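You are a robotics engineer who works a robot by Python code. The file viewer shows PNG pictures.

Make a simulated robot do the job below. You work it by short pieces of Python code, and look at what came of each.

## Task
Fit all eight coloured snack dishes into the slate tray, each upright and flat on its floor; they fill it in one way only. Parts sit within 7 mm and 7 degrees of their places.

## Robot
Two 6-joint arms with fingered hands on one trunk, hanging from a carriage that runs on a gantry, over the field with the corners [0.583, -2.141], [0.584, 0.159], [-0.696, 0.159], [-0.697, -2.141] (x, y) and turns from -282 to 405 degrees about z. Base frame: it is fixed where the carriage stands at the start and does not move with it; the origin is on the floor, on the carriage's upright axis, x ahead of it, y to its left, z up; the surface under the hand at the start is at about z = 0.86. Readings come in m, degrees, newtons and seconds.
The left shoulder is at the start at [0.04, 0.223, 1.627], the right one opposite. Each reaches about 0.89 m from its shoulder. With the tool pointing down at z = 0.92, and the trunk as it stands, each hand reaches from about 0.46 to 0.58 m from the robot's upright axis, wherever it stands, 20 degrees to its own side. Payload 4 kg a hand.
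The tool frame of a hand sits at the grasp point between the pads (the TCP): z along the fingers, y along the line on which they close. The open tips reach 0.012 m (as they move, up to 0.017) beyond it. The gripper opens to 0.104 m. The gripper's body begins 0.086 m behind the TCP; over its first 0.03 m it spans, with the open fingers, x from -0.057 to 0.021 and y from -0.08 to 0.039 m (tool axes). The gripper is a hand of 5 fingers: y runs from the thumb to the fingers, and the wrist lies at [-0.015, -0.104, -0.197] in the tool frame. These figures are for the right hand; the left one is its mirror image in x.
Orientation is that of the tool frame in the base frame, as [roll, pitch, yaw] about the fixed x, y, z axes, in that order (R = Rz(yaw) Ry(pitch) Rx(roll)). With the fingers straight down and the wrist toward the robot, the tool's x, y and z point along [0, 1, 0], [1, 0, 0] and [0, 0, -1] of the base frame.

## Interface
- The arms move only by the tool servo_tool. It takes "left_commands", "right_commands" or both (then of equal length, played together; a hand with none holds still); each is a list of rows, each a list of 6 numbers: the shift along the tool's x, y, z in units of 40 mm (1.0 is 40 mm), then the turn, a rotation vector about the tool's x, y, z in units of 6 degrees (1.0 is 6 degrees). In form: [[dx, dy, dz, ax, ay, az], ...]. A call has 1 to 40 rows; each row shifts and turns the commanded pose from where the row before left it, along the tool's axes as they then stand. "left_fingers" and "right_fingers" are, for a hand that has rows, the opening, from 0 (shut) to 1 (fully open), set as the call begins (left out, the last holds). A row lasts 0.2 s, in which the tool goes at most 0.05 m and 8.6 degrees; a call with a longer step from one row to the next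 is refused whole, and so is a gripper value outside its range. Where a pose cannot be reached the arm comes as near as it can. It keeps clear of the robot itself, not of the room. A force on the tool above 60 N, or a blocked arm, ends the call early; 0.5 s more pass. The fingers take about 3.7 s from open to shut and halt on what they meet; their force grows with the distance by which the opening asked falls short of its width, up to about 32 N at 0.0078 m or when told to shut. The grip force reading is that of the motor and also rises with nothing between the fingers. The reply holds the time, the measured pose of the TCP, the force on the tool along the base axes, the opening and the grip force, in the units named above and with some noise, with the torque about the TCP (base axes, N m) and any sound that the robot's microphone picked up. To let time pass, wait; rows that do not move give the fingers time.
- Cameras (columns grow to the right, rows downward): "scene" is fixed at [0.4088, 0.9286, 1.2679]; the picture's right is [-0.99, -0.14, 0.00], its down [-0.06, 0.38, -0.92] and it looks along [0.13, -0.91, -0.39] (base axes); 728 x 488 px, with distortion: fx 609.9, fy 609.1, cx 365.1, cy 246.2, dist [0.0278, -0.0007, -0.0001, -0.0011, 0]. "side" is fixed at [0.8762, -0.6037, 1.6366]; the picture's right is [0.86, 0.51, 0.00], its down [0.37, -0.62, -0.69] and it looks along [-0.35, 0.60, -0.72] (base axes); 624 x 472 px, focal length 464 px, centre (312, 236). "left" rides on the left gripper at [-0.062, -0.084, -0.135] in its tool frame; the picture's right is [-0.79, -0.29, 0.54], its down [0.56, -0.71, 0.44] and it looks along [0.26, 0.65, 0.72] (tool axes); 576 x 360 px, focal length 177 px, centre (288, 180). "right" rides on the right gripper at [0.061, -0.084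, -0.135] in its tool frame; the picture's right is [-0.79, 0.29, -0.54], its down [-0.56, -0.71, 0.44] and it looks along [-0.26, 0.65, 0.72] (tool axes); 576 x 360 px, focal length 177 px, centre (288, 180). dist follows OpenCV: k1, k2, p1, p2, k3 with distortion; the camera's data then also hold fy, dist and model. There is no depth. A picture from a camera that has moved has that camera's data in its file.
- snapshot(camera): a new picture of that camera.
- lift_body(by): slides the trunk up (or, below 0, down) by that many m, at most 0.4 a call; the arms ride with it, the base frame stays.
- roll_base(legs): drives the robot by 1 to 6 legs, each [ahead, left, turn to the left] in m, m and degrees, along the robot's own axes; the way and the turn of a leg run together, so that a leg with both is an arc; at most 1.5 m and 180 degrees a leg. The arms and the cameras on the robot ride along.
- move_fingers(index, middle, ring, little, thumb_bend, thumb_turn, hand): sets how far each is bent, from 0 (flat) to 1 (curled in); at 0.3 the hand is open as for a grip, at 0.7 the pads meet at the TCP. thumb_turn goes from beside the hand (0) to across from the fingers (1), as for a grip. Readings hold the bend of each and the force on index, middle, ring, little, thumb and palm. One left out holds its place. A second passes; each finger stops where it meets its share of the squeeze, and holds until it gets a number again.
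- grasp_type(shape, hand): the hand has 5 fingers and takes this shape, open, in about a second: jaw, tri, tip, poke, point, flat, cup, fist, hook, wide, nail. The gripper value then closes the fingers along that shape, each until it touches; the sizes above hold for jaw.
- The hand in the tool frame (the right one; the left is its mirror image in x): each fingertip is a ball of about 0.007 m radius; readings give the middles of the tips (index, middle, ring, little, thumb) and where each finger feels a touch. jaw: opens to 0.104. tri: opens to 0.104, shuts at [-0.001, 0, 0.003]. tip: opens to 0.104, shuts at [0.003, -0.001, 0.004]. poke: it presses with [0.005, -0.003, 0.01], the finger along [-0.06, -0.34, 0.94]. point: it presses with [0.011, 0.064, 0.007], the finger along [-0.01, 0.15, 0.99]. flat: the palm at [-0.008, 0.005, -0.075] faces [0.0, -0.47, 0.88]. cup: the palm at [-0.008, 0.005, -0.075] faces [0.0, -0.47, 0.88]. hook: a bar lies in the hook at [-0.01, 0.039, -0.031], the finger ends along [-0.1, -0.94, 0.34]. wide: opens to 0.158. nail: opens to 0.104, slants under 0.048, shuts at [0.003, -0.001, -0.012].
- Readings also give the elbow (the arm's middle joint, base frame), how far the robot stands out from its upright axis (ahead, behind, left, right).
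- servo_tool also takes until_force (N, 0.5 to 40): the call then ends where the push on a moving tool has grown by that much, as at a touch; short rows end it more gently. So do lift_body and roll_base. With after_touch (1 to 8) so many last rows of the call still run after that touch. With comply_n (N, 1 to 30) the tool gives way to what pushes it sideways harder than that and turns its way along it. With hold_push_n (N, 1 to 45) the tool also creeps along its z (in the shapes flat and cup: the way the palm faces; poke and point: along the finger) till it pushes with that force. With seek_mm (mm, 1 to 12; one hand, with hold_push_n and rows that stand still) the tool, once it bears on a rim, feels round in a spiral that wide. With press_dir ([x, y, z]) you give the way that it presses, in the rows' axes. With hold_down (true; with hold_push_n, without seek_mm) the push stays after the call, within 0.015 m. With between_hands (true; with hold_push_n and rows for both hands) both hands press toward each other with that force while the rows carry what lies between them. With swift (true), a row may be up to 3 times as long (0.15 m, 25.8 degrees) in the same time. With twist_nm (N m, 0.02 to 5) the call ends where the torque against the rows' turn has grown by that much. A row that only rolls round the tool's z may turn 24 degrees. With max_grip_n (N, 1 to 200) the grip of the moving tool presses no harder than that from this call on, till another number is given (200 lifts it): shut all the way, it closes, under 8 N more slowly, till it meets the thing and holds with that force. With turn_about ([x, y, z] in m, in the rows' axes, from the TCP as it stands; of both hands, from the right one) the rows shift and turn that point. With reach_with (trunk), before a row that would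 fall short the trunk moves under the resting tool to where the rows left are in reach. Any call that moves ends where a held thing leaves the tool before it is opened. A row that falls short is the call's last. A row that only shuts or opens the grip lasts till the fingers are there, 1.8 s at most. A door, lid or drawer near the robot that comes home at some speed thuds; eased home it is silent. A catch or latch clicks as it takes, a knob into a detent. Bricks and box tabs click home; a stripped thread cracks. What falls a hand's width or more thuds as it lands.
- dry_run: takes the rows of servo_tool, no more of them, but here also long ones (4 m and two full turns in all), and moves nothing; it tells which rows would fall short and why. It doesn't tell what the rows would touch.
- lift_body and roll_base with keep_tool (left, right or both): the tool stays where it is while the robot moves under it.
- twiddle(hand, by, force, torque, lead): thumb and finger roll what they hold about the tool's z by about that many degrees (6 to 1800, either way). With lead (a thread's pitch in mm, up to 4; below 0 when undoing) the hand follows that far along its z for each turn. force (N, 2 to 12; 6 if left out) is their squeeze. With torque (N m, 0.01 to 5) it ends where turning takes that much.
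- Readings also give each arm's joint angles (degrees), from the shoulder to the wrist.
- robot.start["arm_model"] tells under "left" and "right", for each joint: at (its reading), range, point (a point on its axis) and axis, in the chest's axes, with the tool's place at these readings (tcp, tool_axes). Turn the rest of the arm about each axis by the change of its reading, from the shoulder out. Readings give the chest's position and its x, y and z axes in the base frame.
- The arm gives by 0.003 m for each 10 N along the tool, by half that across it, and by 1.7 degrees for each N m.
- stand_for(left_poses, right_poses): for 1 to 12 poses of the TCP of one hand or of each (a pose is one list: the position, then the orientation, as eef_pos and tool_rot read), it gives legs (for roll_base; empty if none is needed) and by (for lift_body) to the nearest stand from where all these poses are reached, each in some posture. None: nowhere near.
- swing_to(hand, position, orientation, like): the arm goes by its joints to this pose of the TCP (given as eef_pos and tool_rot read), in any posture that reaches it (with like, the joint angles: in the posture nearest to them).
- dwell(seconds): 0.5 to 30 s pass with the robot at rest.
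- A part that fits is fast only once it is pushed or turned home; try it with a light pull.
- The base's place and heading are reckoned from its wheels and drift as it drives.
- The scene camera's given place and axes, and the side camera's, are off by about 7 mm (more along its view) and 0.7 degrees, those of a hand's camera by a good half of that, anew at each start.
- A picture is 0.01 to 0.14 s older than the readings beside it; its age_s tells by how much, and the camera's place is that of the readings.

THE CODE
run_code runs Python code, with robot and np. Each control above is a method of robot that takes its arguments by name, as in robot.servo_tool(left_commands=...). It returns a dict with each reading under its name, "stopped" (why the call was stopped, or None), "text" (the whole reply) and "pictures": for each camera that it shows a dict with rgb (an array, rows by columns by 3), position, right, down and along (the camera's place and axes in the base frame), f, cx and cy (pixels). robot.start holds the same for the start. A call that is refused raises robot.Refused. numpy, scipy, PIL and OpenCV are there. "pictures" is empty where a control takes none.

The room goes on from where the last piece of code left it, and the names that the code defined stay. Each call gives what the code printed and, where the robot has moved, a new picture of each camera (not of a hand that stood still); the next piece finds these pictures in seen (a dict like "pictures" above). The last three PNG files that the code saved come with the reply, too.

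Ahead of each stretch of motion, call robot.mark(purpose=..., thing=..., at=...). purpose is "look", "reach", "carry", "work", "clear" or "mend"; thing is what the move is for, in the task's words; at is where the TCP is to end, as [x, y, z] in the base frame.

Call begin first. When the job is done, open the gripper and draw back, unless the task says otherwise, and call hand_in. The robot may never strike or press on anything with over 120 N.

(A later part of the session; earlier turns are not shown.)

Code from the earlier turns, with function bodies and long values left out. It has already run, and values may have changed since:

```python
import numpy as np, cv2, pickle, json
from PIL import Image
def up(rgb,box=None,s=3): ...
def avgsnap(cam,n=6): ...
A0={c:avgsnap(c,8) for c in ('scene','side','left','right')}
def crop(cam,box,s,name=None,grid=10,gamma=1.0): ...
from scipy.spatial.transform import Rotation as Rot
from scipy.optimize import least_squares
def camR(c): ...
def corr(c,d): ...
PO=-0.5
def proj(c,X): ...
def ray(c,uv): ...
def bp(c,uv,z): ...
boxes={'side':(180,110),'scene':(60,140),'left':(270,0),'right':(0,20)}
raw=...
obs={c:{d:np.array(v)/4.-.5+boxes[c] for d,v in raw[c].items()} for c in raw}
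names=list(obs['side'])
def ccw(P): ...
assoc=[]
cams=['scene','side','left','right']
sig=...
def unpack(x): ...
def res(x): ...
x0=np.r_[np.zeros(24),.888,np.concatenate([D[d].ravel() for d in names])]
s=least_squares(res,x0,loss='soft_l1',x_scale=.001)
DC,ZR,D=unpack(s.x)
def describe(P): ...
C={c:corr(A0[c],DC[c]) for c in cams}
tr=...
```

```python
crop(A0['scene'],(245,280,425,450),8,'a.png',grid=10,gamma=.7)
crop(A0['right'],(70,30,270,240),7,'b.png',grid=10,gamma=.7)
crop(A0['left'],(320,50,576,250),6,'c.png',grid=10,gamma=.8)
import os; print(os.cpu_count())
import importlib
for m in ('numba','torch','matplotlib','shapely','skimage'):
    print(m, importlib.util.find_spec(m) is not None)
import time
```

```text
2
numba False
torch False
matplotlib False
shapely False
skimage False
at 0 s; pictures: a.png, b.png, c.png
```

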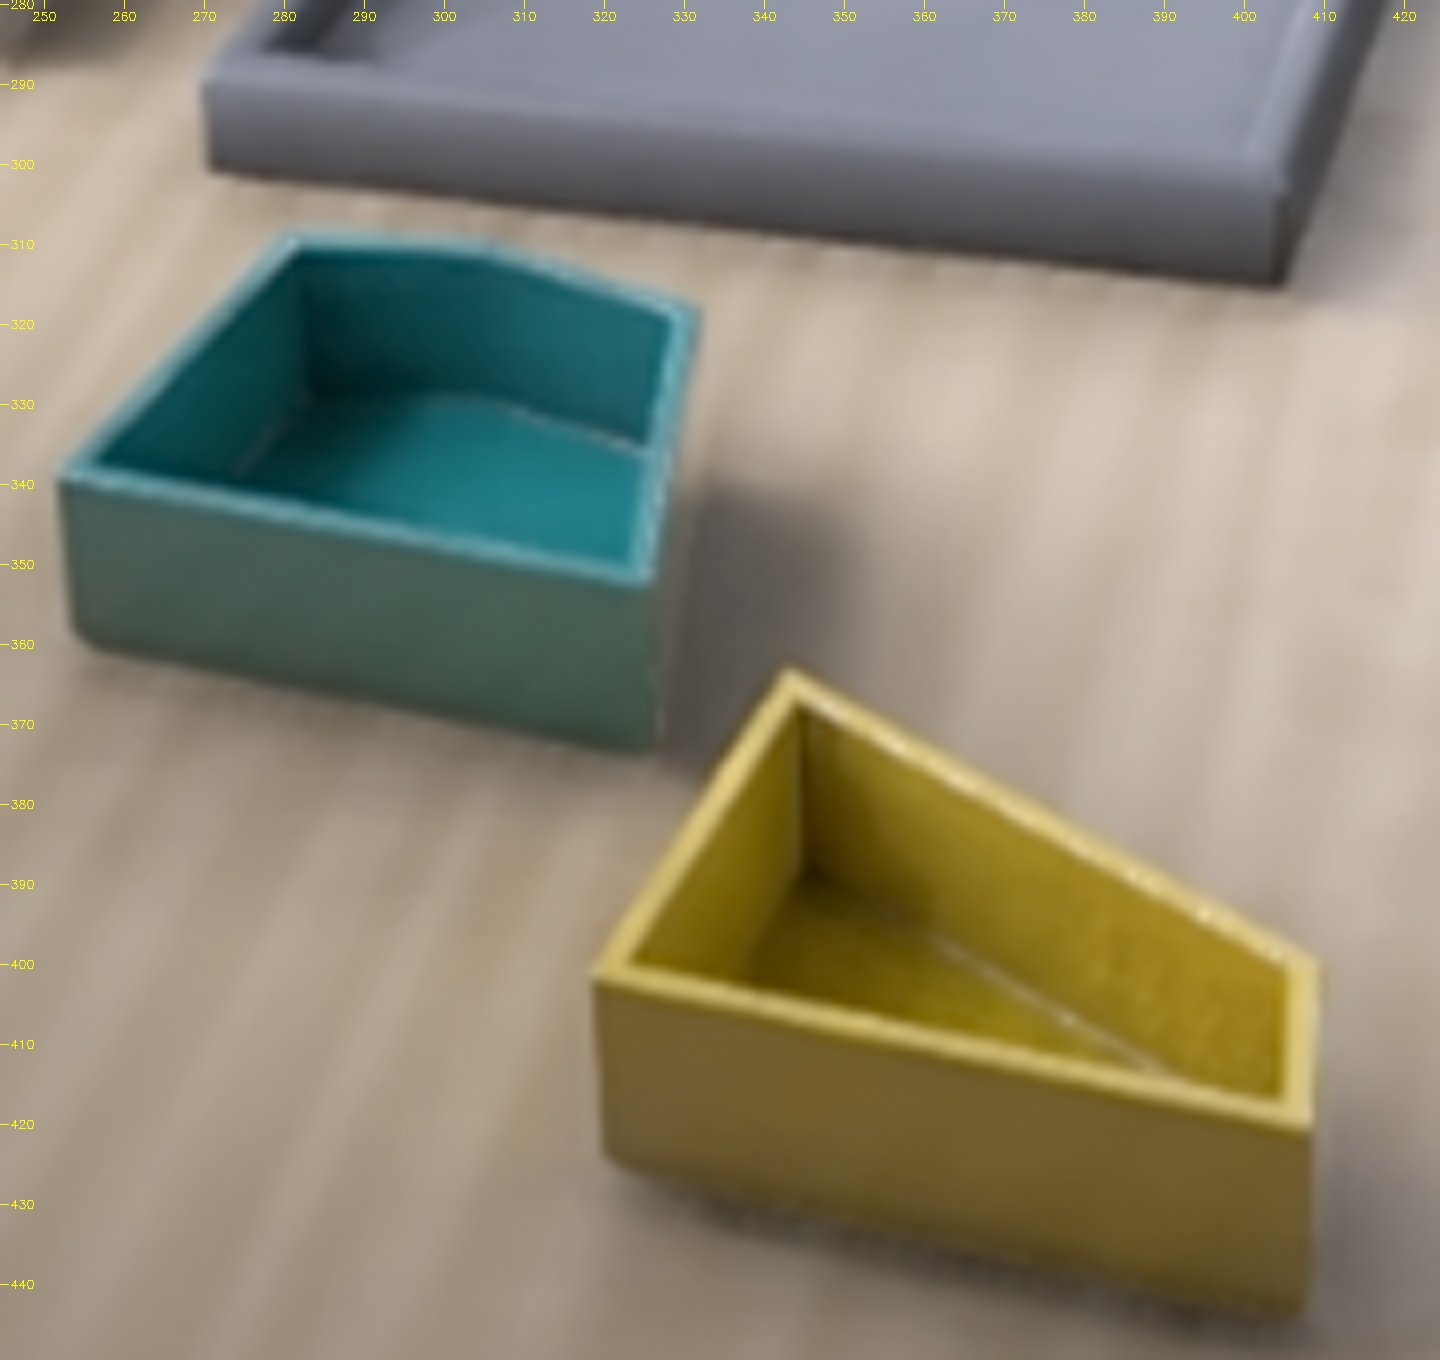

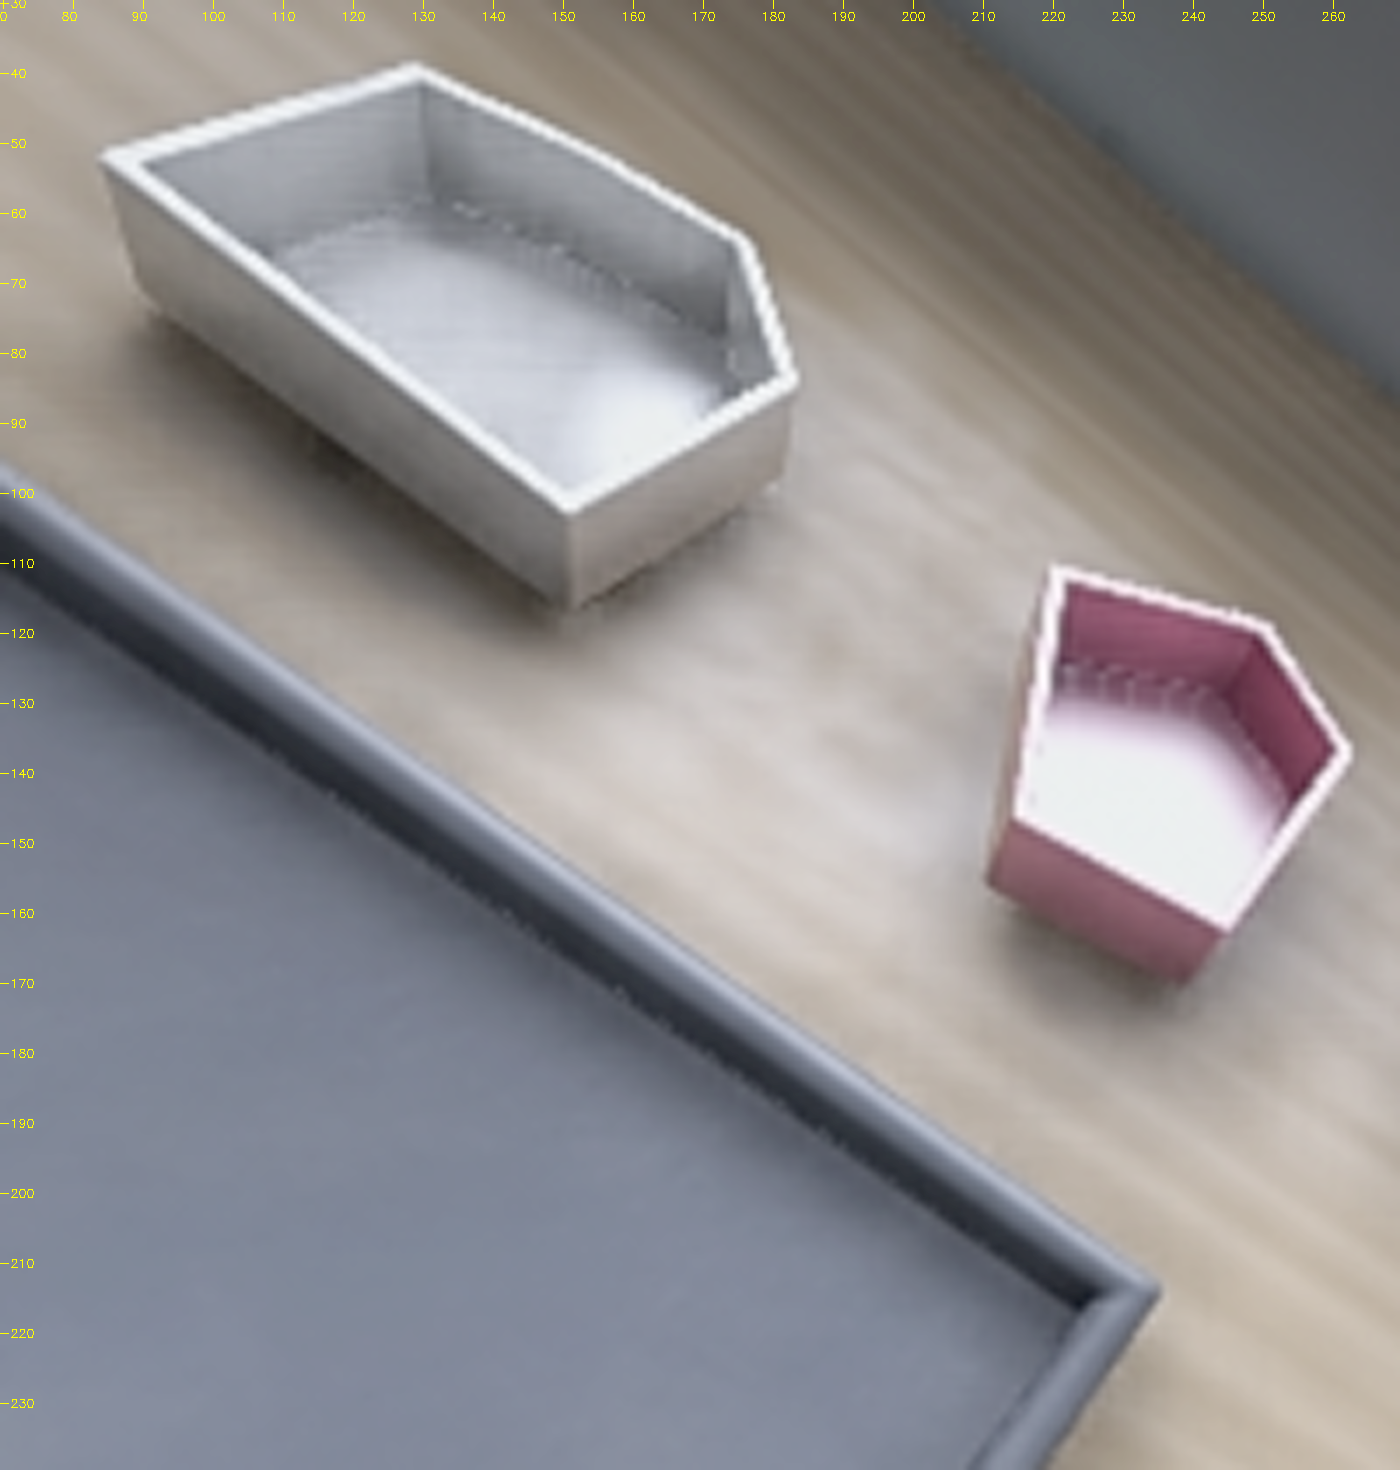

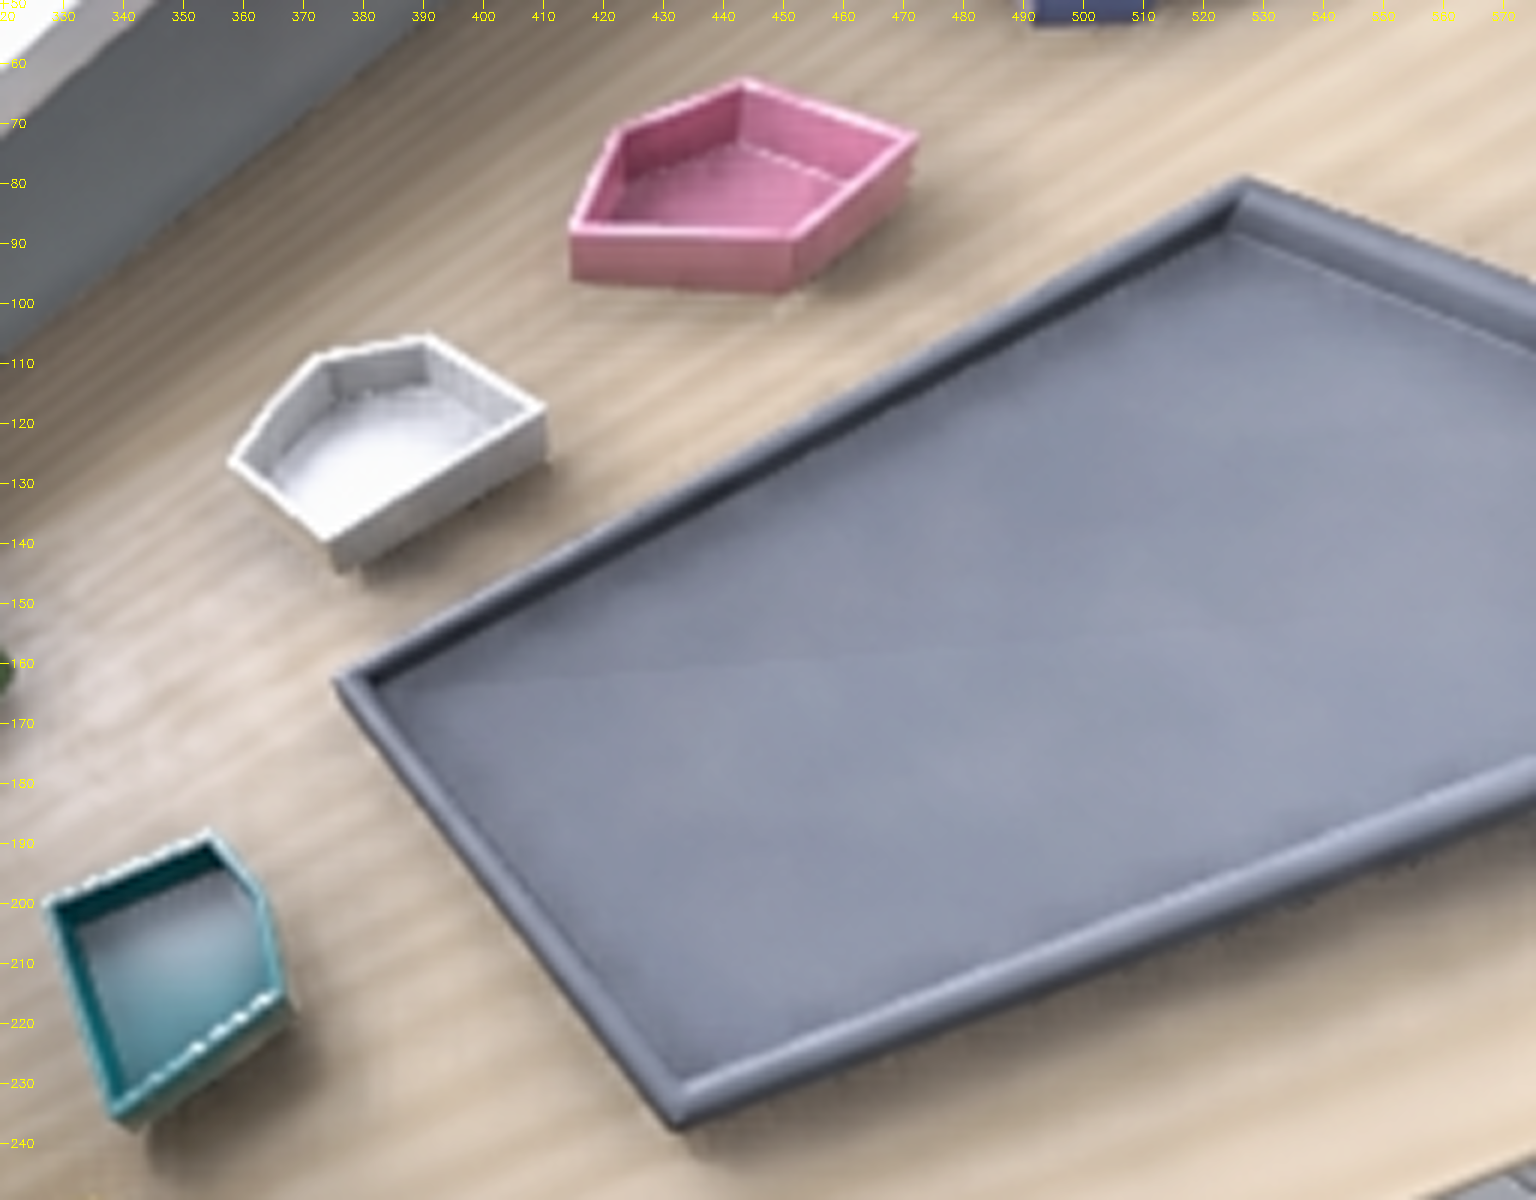

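```python
from scipy.ndimage import map_coordinates
from scipy.special import ndtr
def inset(P,t):
    e=np.roll(P,-1,0)-P; e=e/np.linalg.norm(e,axis=1)[:,None]; n=np.c_[-e[:,1],e[:,0]]; m=np.roll(n,1,0)
    return P+t*(n+m)/(1+np.sum(n*m,1))[:,None]
def z3(P,z): return np.c_[P,np.full(len(P),z)]
def tf(T,X): return np.atleast_2d(X)@T[:3,:3].T+T[:3,3]
def mkT(R,p):
    T=np.eye(4); T[:3,:3]=R; T[:3,3]=p; return T
def Rz(a): return Rot.from_euler('z',a,degrees=True).as_matrix()
def imgf(c): return c['rgbf'] if 'rgbf' in c else c['rgb'].astype(np.float32)
def profile(c,pts,n,L):
    xs=np.arange(-L,L+.01,.25); U=pts[:,None,:]+xs[None,:,None]*n
    im=imgf(c); h,w=im.shape[:2]
    if U[...,0].min()<0 or U[...,1].min()<0 or U[...,0].max()>w-1 or U[...,1].max()>h-1: return None,None,None
    V=cv2.remap(im.astype(np.float32),U[...,0].astype(np.float32),U[...,1].astype(np.float32),cv2.INTER_LINEAR)
    if c.get('mask') is not None:
        if c['mask'][U[...,1].round().astype(int),U[...,0].round().astype(int)].any(): return None,None,None
    return xs,V.mean(0),V
def fitprof(xs,v,w,sr,sg,marg=2.0):
    best=[];ss=np.arange(-sr,sr+.01,.05)
    for s in ss:
        if w>0: A=np.c_[np.ones_like(xs),ndtr((xs-s+w/2)/sg),ndtr((xs-s-w/2)/sg)]
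        else: A=np.c_[np.ones_like(xs),ndtr((xs-s)/sg)]
        co=np.linalg.solve(A.T@A+1e-6*np.eye(A.shape[1]),A.T@v); best.append((np.mean((A@co-v)**2),s,co))
    e,s,co=min(best,key=lambda b:b[0]); con=np.linalg.norm(co[1:],axis=1)
    return s,np.sqrt(e),con
SG={'scene':.85,'side':.5,'left':.6,'right':.6}
def meas_seg(c,kind,A,B,Ao=None,Bo=None,Ai=None,Bi=None,sr=1.5,seglen=14,endm=2.5,maxn=4):
    # returns list of (fraction, measured point, normal, rms, contrast, width)
    if min((A-c['position'])@c['along'],(B-c['position'])@c['along'])<.03: return []
    a,b=proj(c,np.array([A,B])); Lp=np.linalg.norm(b-a)
    if Lp<2*endm+2: return []
    f0=endm/Lp; k=int(np.clip(round((Lp-2*endm)/seglen),1,maxn)); fs=np.linspace(f0,1-f0,k+1); out=[]
    for i in range(k):
        f=np.linspace(fs[i],fs[i+1],int(np.clip(Lp/k,4,40))); pts=proj(c,A+f[:,None]*(B-A)); d=pts[-1]-pts[0]; d/=np.linalg.norm(d); n=np.array([-d[1],d[0]])
        fm=f.mean(); pm=proj(c,A+fm*(B-A))[0]; w=0
        if Ao is not None: w=abs((proj(c,Ao+fm*(Bo-Ao))[0]-proj(c,Ai+fm*(Bi-Ai))[0])@n)
        xs,v,V=profile(c,pts,n,w/2+sr+1.25)
        if xs is None: continue
        s,e,con=fitprof(xs,v,w,sr,SG[kind])
        if abs(s)>sr-.06: continue
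        out.append((fm,pm+s*n,n,e,con,w,float(V.std(0).mean())))
    return out
TW=.0035; H=.030
def meas_dish(c,kind,P,T,sr=1.5,vert=True,bot=False,maxn=4):
    n=len(P); Po=tf(T,z3(P,0)); Pm=tf(T,z3(inset(P,TW/2),0)); Pi=tf(T,z3(inset(P,TW),0)); out=[]
    for i in range(n):
        j=(i+1)%n
        em=max(2.5,1.3*np.linalg.norm(np.diff(proj(c,np.array([Po[i],Pi[i]])),axis=0)))
        for m in meas_seg(c,kind,Pm[i],Pm[j],Po[i],Po[j],Pi[i],Pi[j],sr=sr,endm=em,maxn=maxn):
            if m[4].max()>20 and m[3]<.12*m[4].max(): out.append(('rim',i)+m)
    cl=tf(np.linalg.inv(T),c['position'])[0]; e=np.roll(P,-1,0)-P; e/=np.linalg.norm(e,axis=1)[:,None]; no=np.c_[e[:,1],-e[:,0]]
    dv=cl[:2]-P; vis=np.sum(no*dv,1)
    if vert:
        for i in range(n):
            if vis[i]*vis[i-1]<0:
                for m in meas_seg(c,kind,Po[i],tf(T,np.r_[P[i],-H+.003])[0],sr=sr,endm=2.5,maxn=1):
                    if m[4].max()>25 and m[3]<.1*m[4].max(): out.append(('vert',i)+m)
    if bot:
        Pb=tf(T,z3(inset(P,.002),-H))
        for i in range(n):
            if vis[i]>abs(cl[2])*1.0:
                for m in meas_seg(c,kind,Pb[i],Pb[(i+1)%n],sr=sr,maxn=2):
                    if m[4].max()>25 and m[3]<.12*m[4].max(): out.append(('bot',i)+m)
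    return out
def localpts(P,ms,tw=None,h=None):
    tw=TW if tw is None else tw; h=H if h is None else h
    Pm=inset(P,tw/2); Pb=inset(P,.002); n=len(P); X=[]
    for m in ms:
        t,i,f=m[:3]; j=(i+1)%n
        if t=='rim': X.append(np.r_[Pm[i]+f*(Pm[j]-Pm[i]),0])
        elif t=='vert': X.append(np.r_[P[i],f*(-h+.003)])
        else: X.append(np.r_[Pb[i]+f*(Pb[j]-Pb[i]),-h])
    return np.array(X)
def polymask(c,polys):
    m=np.zeros(c['rgb'].shape[:2],np.uint8)
    for p in polys: cv2.fillPoly(m,[np.array(p,np.int32)],1)
    return m>0
A0['scene']['mask']=polymask(A0['scene'],[[(364,140),(380,140),(382,164),(368,165)]])
A0['side']['mask']=polymask(A0['side'],[[(270,215),(290,160),(312,200),(352,236),(363,275),(358,295),(336,302),(315,268),(291,262)]])
A0['left']['mask']=polymask(A0['left'],[[(0,130),(250,130),(292,165),(285,220),(314,252),(327,280),(325,297),(310,297),(200,300),(0,359)],[(527,15),(535,0),(562,0),(537,20)]])
A0['right']['mask']=polymask(A0['right'],[[(287,168),(340,128),(575,160),(575,359),(430,300),(372,228),(270,294),(254,290),(262,250),(304,212),(316,192),(300,184),(298,175)]])
for it in range(3):
    C={c:corr(A0[c],DC[c]) for c in cams}
    M={(c,d):meas_dish(C[c],c,D[d],mkT(np.eye(3),[0,0,ZR]),sr=2 if it==0 else 1.2,bot=True) for c in cams for d in names}
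    M={k:v for k,v in M.items() if v}
    def res2(x):
        dc,z,DD=unpack(x[:-2]); C={c:corr(A0[c],dc[c]) for c in cams}; r=[]
        for (c,d),ms in M.items():
            X=localpts(DD[d],ms,x[-2],x[-1])+[0,0,z]
            r.append(np.sum((proj(C[c],X)-np.array([m[3] for m in ms]))*np.array([m[4] for m in ms]),1)/np.array([{'rim':.2,'vert':.3,'bot':.5}[m[0]] for m in ms]))
        return np.r_[np.concatenate(r),np.concatenate([dc[c]/sig[c] for c in cams])]
    x0=np.r_[np.concatenate([DC[c] for c in cams]),ZR,np.concatenate([D[d].ravel() for d in names]),TW,H]
    s=least_squares(res2,x0,loss='soft_l1',x_scale=.001,max_nfev=15)
    DC,ZR,D=unpack(s.x[:-2]); H=s.x[-1]
    print(len(s.fun),ZR,s.x[-2:],np.median(abs(s.fun))*1.48*.2)
for c in cams: print(c,DC[c][:3]*1000,np.degrees(DC[c][3:]))
for d in names: print(d,describe(D[d]))
def drawpoly(im,c,X,box,s,col,closed=True):
    X=np.array(X)
    if closed: X=np.vstack([X,X[:1]])
    X=np.vstack([np.linspace(X[i],X[i+1],6) for i in range(len(X)-1)])
    X=X[(X-c['position'])@c['along']>.02]
    if len(X)<2: return
    p=(proj(c,X)-box[:2]+.5)*s-.5
    cv2.polylines(im,[(p*16).round().astype(np.int32)],False,col,1,cv2.LINE_AA,4)
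def drawdish(im,c,P,T,box,s,col=(0,255,0),full=True):
    drawpoly(im,c,tf(T,z3(P,0)),box,s,col)
    if full:
        drawpoly(im,c,tf(T,z3(inset(P,TW),0)),box,s,col); drawpoly(im,c,tf(T,z3(inset(P,.002),-H)),box,s,(255,0,255))
        for p in P: drawpoly(im,c,tf(T,[np.r_[p,0],np.r_[p,-H+.002]]),box,s,(255,0,255),False)
C={c:corr(A0[c],DC[c]) for c in cams}
for c,box,sc,nm in (('scene',(180,200,440,450),6,'a.png'),('right',(70,30,270,180),7,'b.png')):
    im=crop(A0[c],box,sc,gamma=.8)
    for d in names: drawdish(im,C[c],D[d],mkT(np.eye(3),[0,0,ZR]),box,sc)
    Image.fromarray(im).save(nm)
```

```text
267 0.8909502810486212 [0.0028 0.0315] 0.09458577143156797
277 0.890738810217214 [0.0029 0.0312] 0.10097682807606628
277 0.8909854614179985 [0.0028 0.0312] 0.10575577595929804
scene [-4.6926  5.5593 -5.1626] [-0.3833 -0.5388  0.2376]
side [1.5801 1.0022 6.6274] [0.4014 0.0299 0.0332]
left [ 1.1193 -1.9109 -4.2178] [0.048  0.2134 0.0954]
right [-0.6512  0.7185 -3.3839] [ 0.0216 -0.1389 -0.2548]
yellow <127> 91.2 <66> 67.0 <90> 90.1 <77> 30.5  area 4124
teal <121> 33.3 <159> 36.7 <97> 75.5 <90> 91.9 <72> 75.9  area 6137
green <117> 91.1 <73> 28.9 <157> 61.2 <100> 72.3 <93> 43.2  area 5300
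white <84> 67.5 <132> 45.5 <121> 61.9 <103> 24.2 <-177> 47.0 <97> 90.6  area 7507
pink <98> 74.3 <114> 44.4 <121> 51.5 <101> 75.9 <108> 50.6  area 5878
blue <114> 51.7 <88> 74.6 <113> 64.8 <125> 28.8 <101> 88.5  area 5994
orange <97> 31.2 <113> 73.6 <81> 73.3 <69> 86.3  area 4002
red <67> 90.7 <90> 66.6 <83> 67.1 <120> 62.7  area 4842
at 0 s; pictures: a.png, b.png
```

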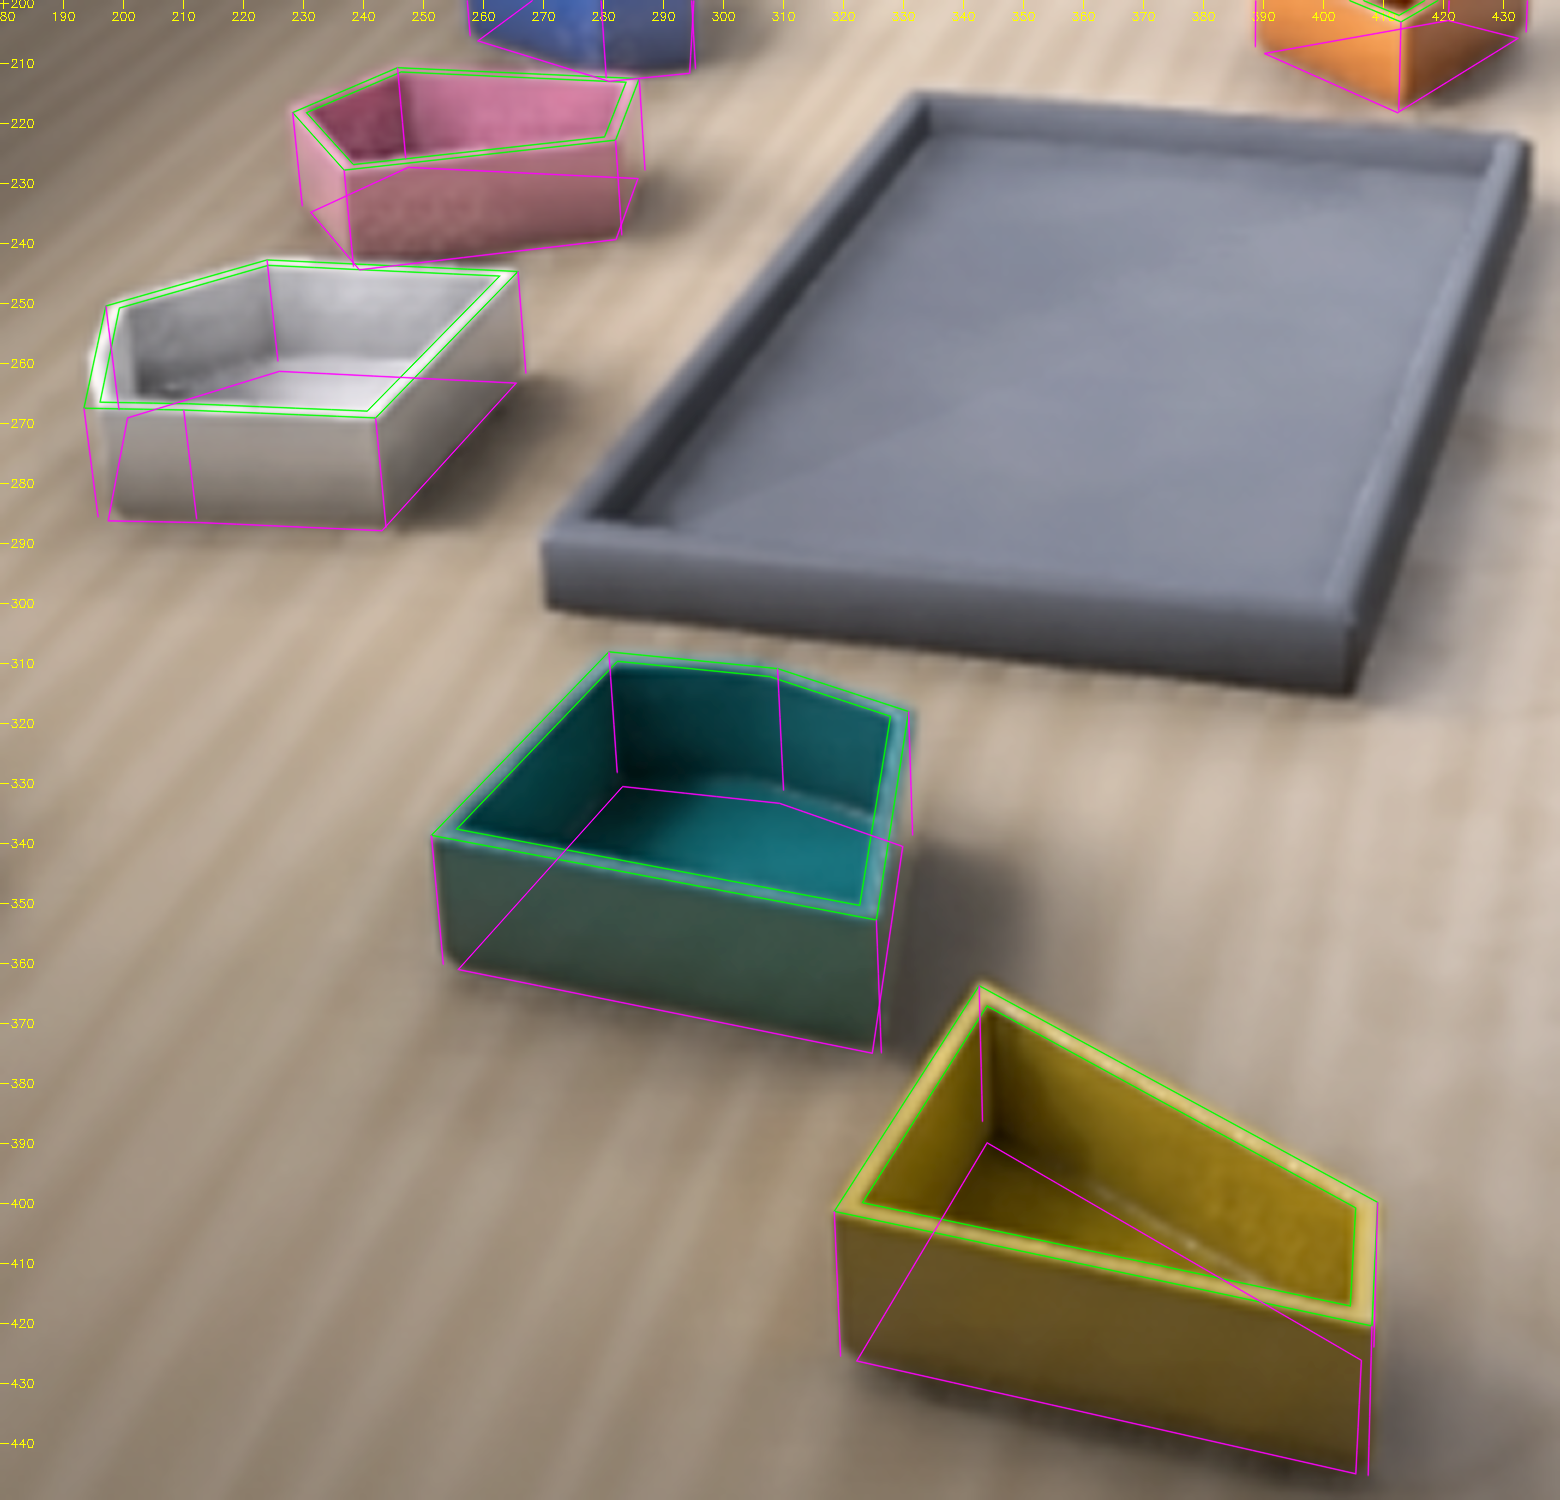

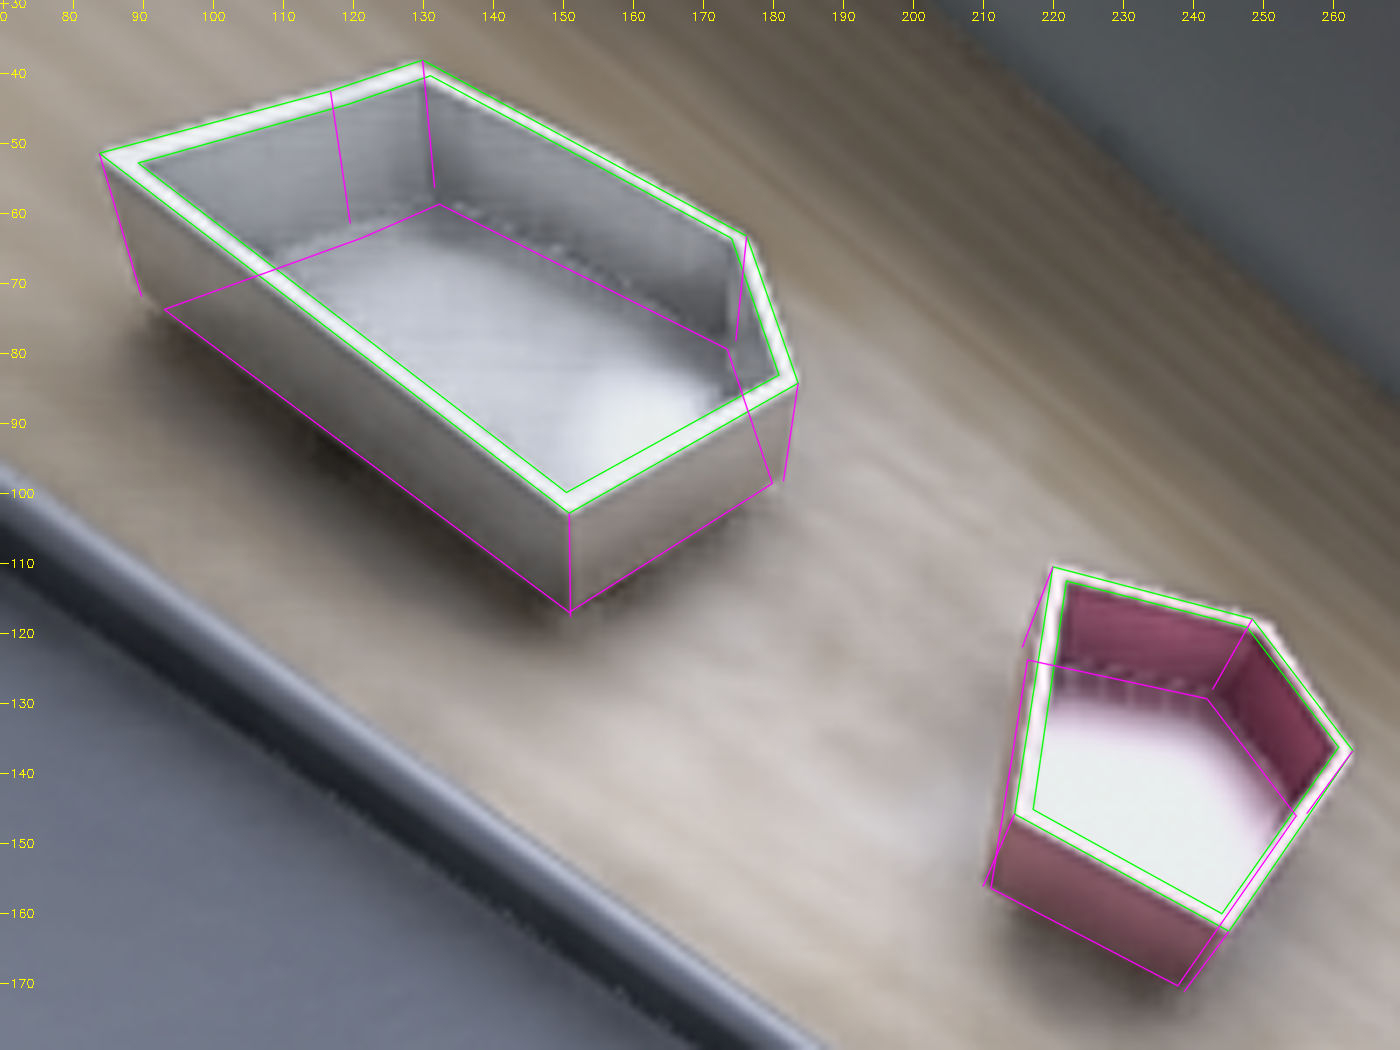

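```python
D0={'yellow':[[445,448],[521,396],[533,463],[444,478]],'teal':[[551,302],[591,288],[621,289],[634,362],[543,377]],'green':[[768,319],[858,323],[851,359],[806,393],[749,359]],'white':[[699,93],[767,94],[796,128],[788,161],[775,188],[706,183]],'pink':[[707,-52],[780,-52],[801,-14],[769,31],[700,-1]],'blue':[[735,-226],[785,-235],[797,-162],[742,-128],[714,-139]],'orange':[[452,-212],[481,-226],[539,-184],[486,-133]],'red':[[539,-410],[630,-407],[628,-342],[560,-350]]}
D0={k:np.array(v)/1000 for k,v in D0.items()}
cells={'yellow':'v1 b8 c1 b1','teal':'v2 v1 b1 c2 b2','green':'b8 v1 v2 v3 b7','white':'b7 v3 v4 v5 v6 b6','pink':'b3 v4 v3 v2 b2','blue':'b4 c3 b5 v6 v5','orange':'v5 v4 b3 b4','red':'b5 c4 b6 v6'}
def pattern(q):
    w,l,g=q[:3]; b=q[3:11]
    V={'c1':(w,l),'c2':(-w,l),'c3':(-w,-l),'c4':(w,-l),'b1':(b[0],l),'b2':(-w,b[1]),'b3':(-w,b[2]),'b4':(-w,b[3]),'b5':(b[4],-l),'b6':(w,b[5]),'b7':(w,b[6]),'b8':(w,b[7])}
    for i in range(6): V[f'v{i+1}']=q[11+2*i:13+2*i]
    return {d:inset(np.array([V[k] for k in cells[d].split()]),g/2) for d in names}
Q=np.array([86,140,3,-7,45,-9,-85,-8,-71,23,69, 0,107,-10,69,14,17,-9,-20,0,-53,17,-79])/1000
def rigid(P,X):
    a=P-P.mean(0); b=X-X.mean(0); th=np.arctan2(np.sum(a[:,0]*b[:,1]-a[:,1]*b[:,0]),np.sum(a*b)); R=Rz(np.degrees(th))[:2,:2]
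    return np.r_[X.mean(0)-R@P.mean(0),th]
def T2(p,z): return mkT(Rz(np.degrees(p[2])),[p[0],p[1],z])
PP=pattern(Q); POSE={d:rigid(PP[d],D0[d]) for d in names}
TW=.003;H=.031;TAP=0.
def localpts(P,ms,tw=None,h=None,tap=None):
    tw=TW if tw is None else tw; h=H if h is None else h; tap=TAP if tap is None else tap
    Pm=inset(P,tw/2); Pb=inset(P,.002); Pt=inset(P,tap); n=len(P); X=[]
    for m in ms:
        t,i,f=m[:3]; j=(i+1)%n
        if t=='rim': p=Pm[i]+f*(Pm[j]-Pm[i]); X.append((p[0],p[1],0))
        elif t=='vert': p=P[i]+f*(Pt[i]-P[i]); X.append((p[0],p[1],f*(-h+.003)))
        else: p=Pb[i]+f*(Pb[j]-Pb[i]); X.append((p[0],p[1],-h))
    return np.array(X)
def edge_res(c,X,ms):
    return np.sum((proj(c,X)-np.array([m[3] for m in ms]))*np.array([m[4] for m in ms]),1)/np.array([{'rim':.2,'vert':.3,'bot':.5}.get(m[0],.25) for m in ms])
def unp3(x):
    return {c:x[6*i:6*i+6] for i,c in enumerate(cams)},x[24],x[25:48],{d:x[48+3*i:51+3*i] for i,d in enumerate(names)},x[72:]
def res3(x):
    dc,z,q,po,(tw,h)=unp3(x); C={c:corr(A0[c],dc[c]) for c in cams}; PP=pattern(q); r=[]; TT={d:T2(po[d],z) for d in names}
    for (c,d),ms in M.items(): r.append(edge_res(C[c],tf(TT[d],localpts(PP[d],ms,tw,h)),ms))
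    r+=[(proj(C[c],tf(TT[d],np.r_[PP[d][i],0]))[0]-uv)/1.2 for c,d,i,uv in assoc]
    return np.r_[np.concatenate(r),np.concatenate([dc[c]/sig[c] for c in cams]),(q[2]-.003)/.002]
M={}
for it in range(3):
    x0=np.r_[np.concatenate([DC[c] for c in cams]),ZR,Q,np.concatenate([POSE[d] for d in names]),TW,H]
    s=least_squares(res3,x0,loss='soft_l1',x_scale=.001,max_nfev=15)
    DC,ZR,Q,POSE,ex=unp3(s.x); PP=pattern(Q); nm=sum(len(v) for v in M.values())
    print(nm,ZR,ex,Q[:3],np.sqrt(np.mean(s.fun[:max(nm,1)]**2))*.2)
    C={c:corr(A0[c],DC[c]) for c in cams}
    M={(c,d):meas_dish(C[c],c,PP[d],T2(POSE[d],ZR),sr=1.2,bot=True) for c in cams for d in names}; M={k:v for k,v in M.items() if v}
for c in cams: print(c,DC[c][:3]*1000,np.degrees(DC[c][3:]))
for d in names: print(d,describe(PP[d]),np.degrees(POSE[d][2]).round(1))
cov=np.linalg.inv(s.jac.T@s.jac); print(np.sqrt(np.diag(cov))[24:48]*1000)
def rect(c,z,xr=(.40,.90),yr=(-.45,.50),res=.0005,gamma=.7):
    xs=np.arange(xr[1],xr[0],-res); ys=np.arange(yr[1],yr[0],-res); Y,X=np.meshgrid(ys,xs)
    W=np.c_[X.ravel(),Y.ravel(),np.full(X.size,z)]; U=proj(c,W); U[(W-c['position'])@c['along']<.01]=-10; U=U.reshape(*X.shape,2).astype(np.float32)
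    return (255*(cv2.remap(c['rgb'],U[...,0],U[...,1],cv2.INTER_CUBIC)/255.)**gamma).astype(np.uint8)
Image.fromarray(np.vstack([np.hstack([rect(C[c],.865,(.42,.70),(-.12,.27)) for c in cc]) for cc in (cams[:2],cams[2:])])).save('a.png')
```

```text
0 0.8906001995169865 [89.5377 10.4901] [0.0861 0.1412 0.0035] 0.052133442474049246
258 0.8904546263784451 [0.0031 0.0312] [0.0867 0.1424 0.0042] 0.1688037443247955
257 0.8903256119427215 [0.0031 0.0312] [0.0866 0.1423 0.0041] 0.1503974309764331
scene [-4.5828  5.5138 -6.9879] [-0.4176 -0.5619  0.2613]
side [1.6163 1.1736 5.375 ] [0.3768 0.0425 0.0498]
left [ 1.8037 -1.8777 -5.1874] [0.0778 0.0378 0.1361]
right [-0.6213 -0.01   -2.5782] [-0.0876 -0.156  -0.2357]
yellow <128> 91.4 <66> 67.2 <90> 90.8 <76> 30.7  area 4157 -10.1
teal <120> 39.4 <153> 32.3 <104> 74.0 <90> 91.8 <73> 76.0  area 6204 -100.1
green <114> 91.7 <79> 37.8 <140> 56.2 <111> 67.4 <96> 42.6  area 5446 -154.1
white <84> 67.5 <133> 43.9 <126> 33.4 <165> 30.5 <115> 67.9 <97> 90.9  area 7533 175.4
pink <99> 73.0 <118> 43.4 <116> 55.4 <100> 76.7 <107> 50.6  area 5974 8.4
blue <112> 51.4 <90> 73.8 <112> 64.9 <125> 29.3 <100> 89.1  area 6029 81.3
orange <95> 31.5 <116> 72.3 <81> 73.8 <68> 87.3  area 4009 -135.5
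red <68> 90.8 <90> 66.9 <83> 67.5 <120> 63.0  area 4890 1.1
[3.5398 0.9887 1.8759 0.8086 0.5446 0.8603 0.494  1.2449 0.4362 0.9356 0.4532 0.905  0.3384 1.2645 0.4766 1.007  0.4238 0.3642 0.3983 0.4994 0.3836 0.9128
 0.4937 1.0665]
at 0 s; pictures: a.png
```

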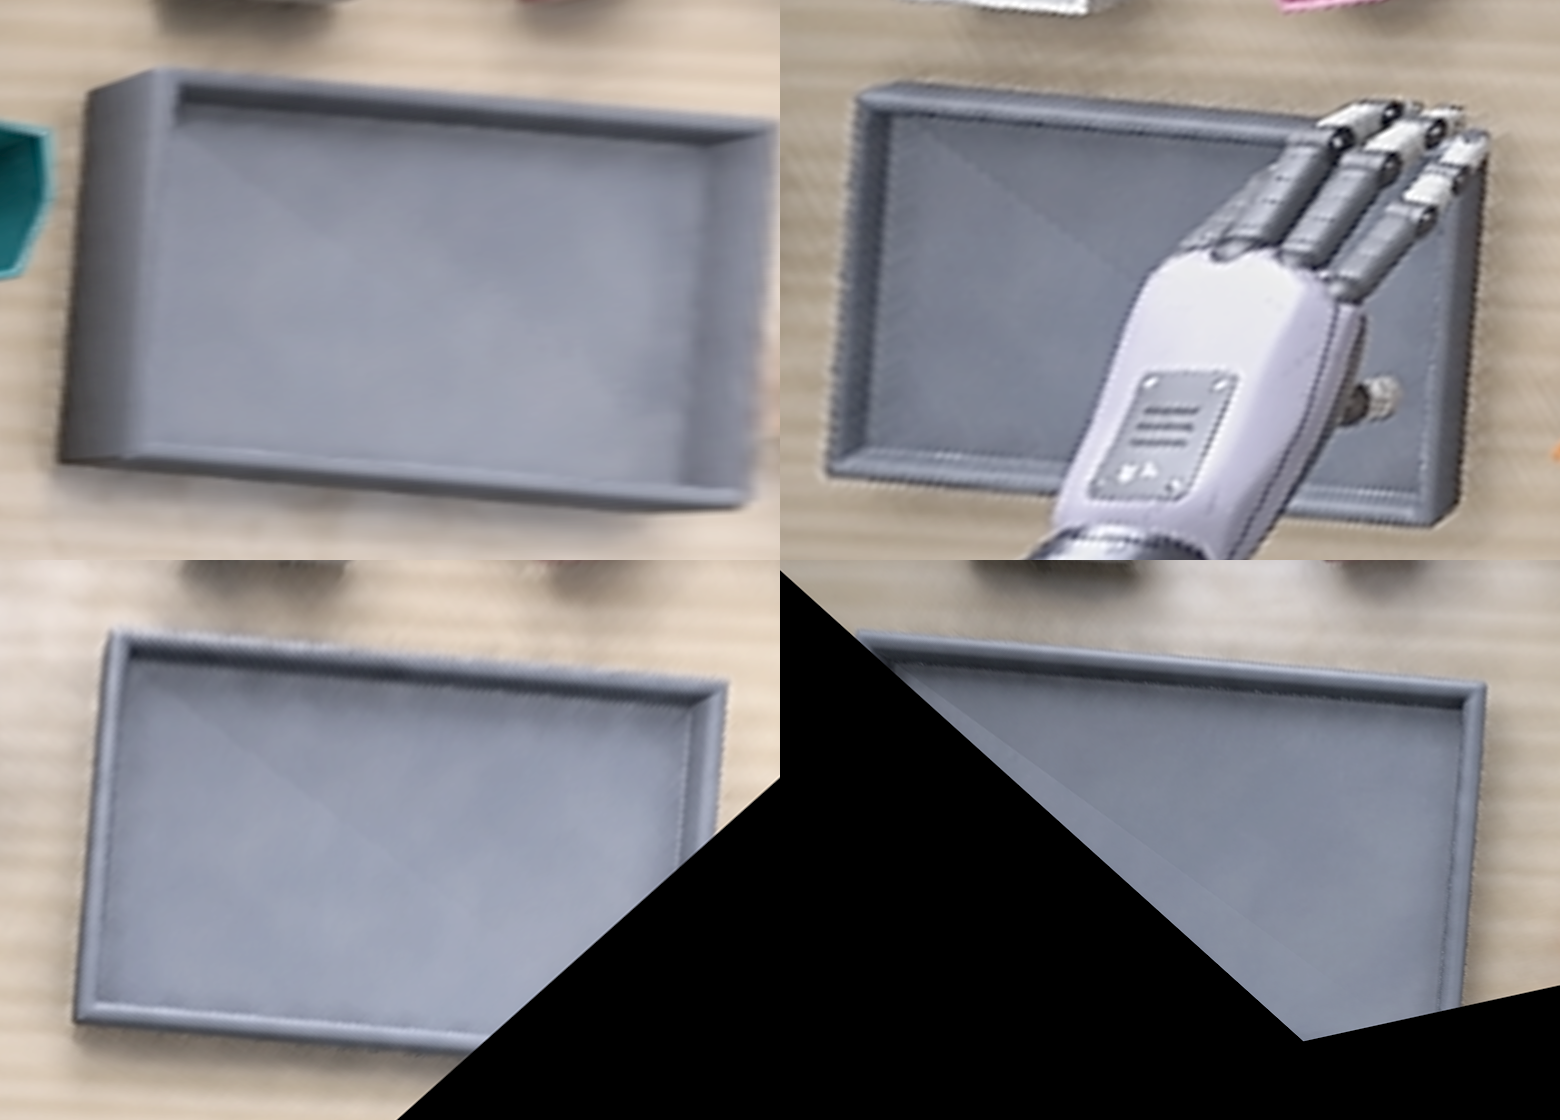

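```python
TR=np.array([.5505,.076,np.radians(-4.8),.087,.1425,.008,.018,.005]) # x,y,yaw,wi,li,rim width,rim top,floor (above table)
def traypts(tr,zt,cpos,ms):
    T=T2(tr[:3],zt); cl=tf(np.linalg.inv(T),cpos)[0]; X=[]
    for m in ms:
        t,i,f=m[:3]; n=np.array([(1,0),(0,1),(-1,0),(0,-1)][i]); e=np.array([-n[1],n[0]]); a=tr[3+i%2]; b=tr[4-i%2]; r=tr[5]/2
        if t=='tbot': u,z=a+2*r,0
        elif t=='tfloor': u,z=a,tr[7]
        else:
            c0=np.array([a+r,tr[6]-r]); v=np.array([cl[:2]@n,cl[2]])-c0; dist=np.linalg.norm(v); an=np.arctan2(v[1],v[0])+(-1 if t=='tsil' else 1)*np.arccos(r/dist)
            u,z=c0+r*np.array([np.cos(an),np.sin(an)])
        p=n*u+e*b*(2*f-1); X.append((p[0],p[1],z))
    return tf(T,np.array(X))
def meas_tray(c,kind,tr,zt,sr=2.,maxn=8):
    T=T2(tr[:3],zt); cl=tf(np.linalg.inv(T),c['position'])[0]; out=[]
    for i in range(4):
        n=np.array([(1,0),(0,1),(-1,0),(0,-1)][i]); a=tr[3+i%2]; u=cl[:2]@n
        ts=(['tbot'] if u>a+tr[5] else ['tsil'])+(['tfloor'] if u<a-.25*cl[2] else [])
        for t in ts:
            A,B=traypts(tr,zt,c['position'],[(t,i,0),(t,i,1)])
            for k in range(maxn):
                f0,f1=.04+.92*k/maxn,.04+.92*(k+1)/maxn
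                for m in meas_seg(c,kind,A+f0*(B-A),A+f1*(B-A),sr=sr,endm=0,maxn=1):
                    if m[4].max()>15 and m[3]<.1*m[4].max() and m[6]<max(4,.08*m[4].max()): out.append((t,i,f0+m[0]*(f1-f0))+m[1:])
    return out
ZT=ZR-H
for it in range(3):
    MT={c:meas_tray(C[c],c,TR,ZT,sr=2.5 if it==0 else 1.5) for c in cams}
    s=least_squares(lambda t:np.concatenate([edge_res(C[c],traypts(t,ZT,C[c]['position'],MT[c]),MT[c]) for c in cams]),TR,loss='soft_l1',x_scale=.001); TR=s.x
    print(len(s.fun),TR*1000,np.degrees(TR[2]),np.sqrt(np.mean(s.fun**2))*.25)
print(np.sqrt(np.diag(np.linalg.inv(s.jac.T@s.jac)))*1000)
for c in cams:
    r=edge_res(C[c],traypts(TR,ZT,C[c]['position'],MT[c]),MT[c])*.25; o={}
    for m,v in zip(MT[c],r): o.setdefault(m[:2],[]).append(round(float(v),2))
    print(c,o)
def drawtray(im,c,box,s,tr=None,zt=None):
    tr=TR if tr is None else tr; zt=ZT if zt is None else zt
    for t,col in (('tfloor',(255,255,0)),('tsil',(0,255,255)),('tbot',(255,0,0))):
        for i in range(4): drawpoly(im,c,traypts(tr,zt,c['position'],[(t,i,f) for f in np.linspace(0,1,8)]),box,s,col,False)
for c,box,sc,nm in (('scene',(260,205,445,325),7,'a.png'),('side',(255,170,420,305),7,'b.png')):
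    im=crop(A0[c],box,sc,gamma=.7); drawtray(im,C[c],box,sc); Image.fromarray(im).save(nm)
```

```text
104 [549.1034  75.4677 -84.73    87.1655 143.3083   6.4207  20.4582   7.7428] -4.854669459609864 0.2962256688581273
106 [549.0897  75.3759 -85.446   87.0258 143.2303   6.4499  20.7433   8.4052] -4.895696303110638 0.33600308757799746
106 [549.1123  75.3776 -85.5044  87.0283 143.2198   6.4515  20.7561   8.3521] -4.899043952209679 0.3392620779801369
[0.1172 0.1655 0.9454 0.2273 0.3022 0.2758 0.222  0.2584]
scene {('tsil', 0): [0.26, 0.31, 0.57, 0.47, -0.13, -0.43, 0.02, 0.77], ('tfloor', 0): [-0.76, -0.66, -0.76, -0.76, -0.61, -0.46, -0.41], ('tbot', 1): [-0.45, -0.35, -0.5, -0.35, -0.3, -0.4, -0.2, -0.3], ('tbot', 2): [-0.07, 0.03, 0.04, 0.04, 0.09, 0.04, 0.04, 0.09], ('tsil', 3): [-0.35, -0.35, -0.2, -0.2, -0.3, -0.35, -0.25, -0.15], ('tfloor', 3): [0.02, 0.02, 0.07, -0.08, 0.12, 0.07, -0.03]}
side {('tsil', 1): [0.15, 0.15, 0.3, 0.2, 0.15, 0.0, 0.1, 0.0], ('tfloor', 1): [0.18, 0.18, 0.28, 0.28, 0.33, 0.33, 0.38], ('tbot', 3): [0.04, 0.04, 0.09, 0.09, 0.15, 0.1, 0.15]}
left {('tsil', 0): [0.46, 0.56, 0.56, 0.36, 0.26, 0.51, 0.56, 0.41], ('tfloor', 0): [-0.31, -0.35, -0.3, -0.25, -0.25, -0.2, -0.2, -0.2], ('tbot', 2): [-0.61], ('tsil', 3): [-0.1, -0.1], ('tfloor', 3): [0.96, 0.97]}
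right {('tsil', 0): [0.12, 0.07, 0.02, -0.08, -0.07, -0.12, -0.12, -0.12], ('tfloor', 0): [0.05, -0.0, 0.0, 0.1, 0.05, 0.16, 0.21, 0.26], ('tsil', 3): [-0.56]}
at 0 s; pictures: a.png, b.png
```

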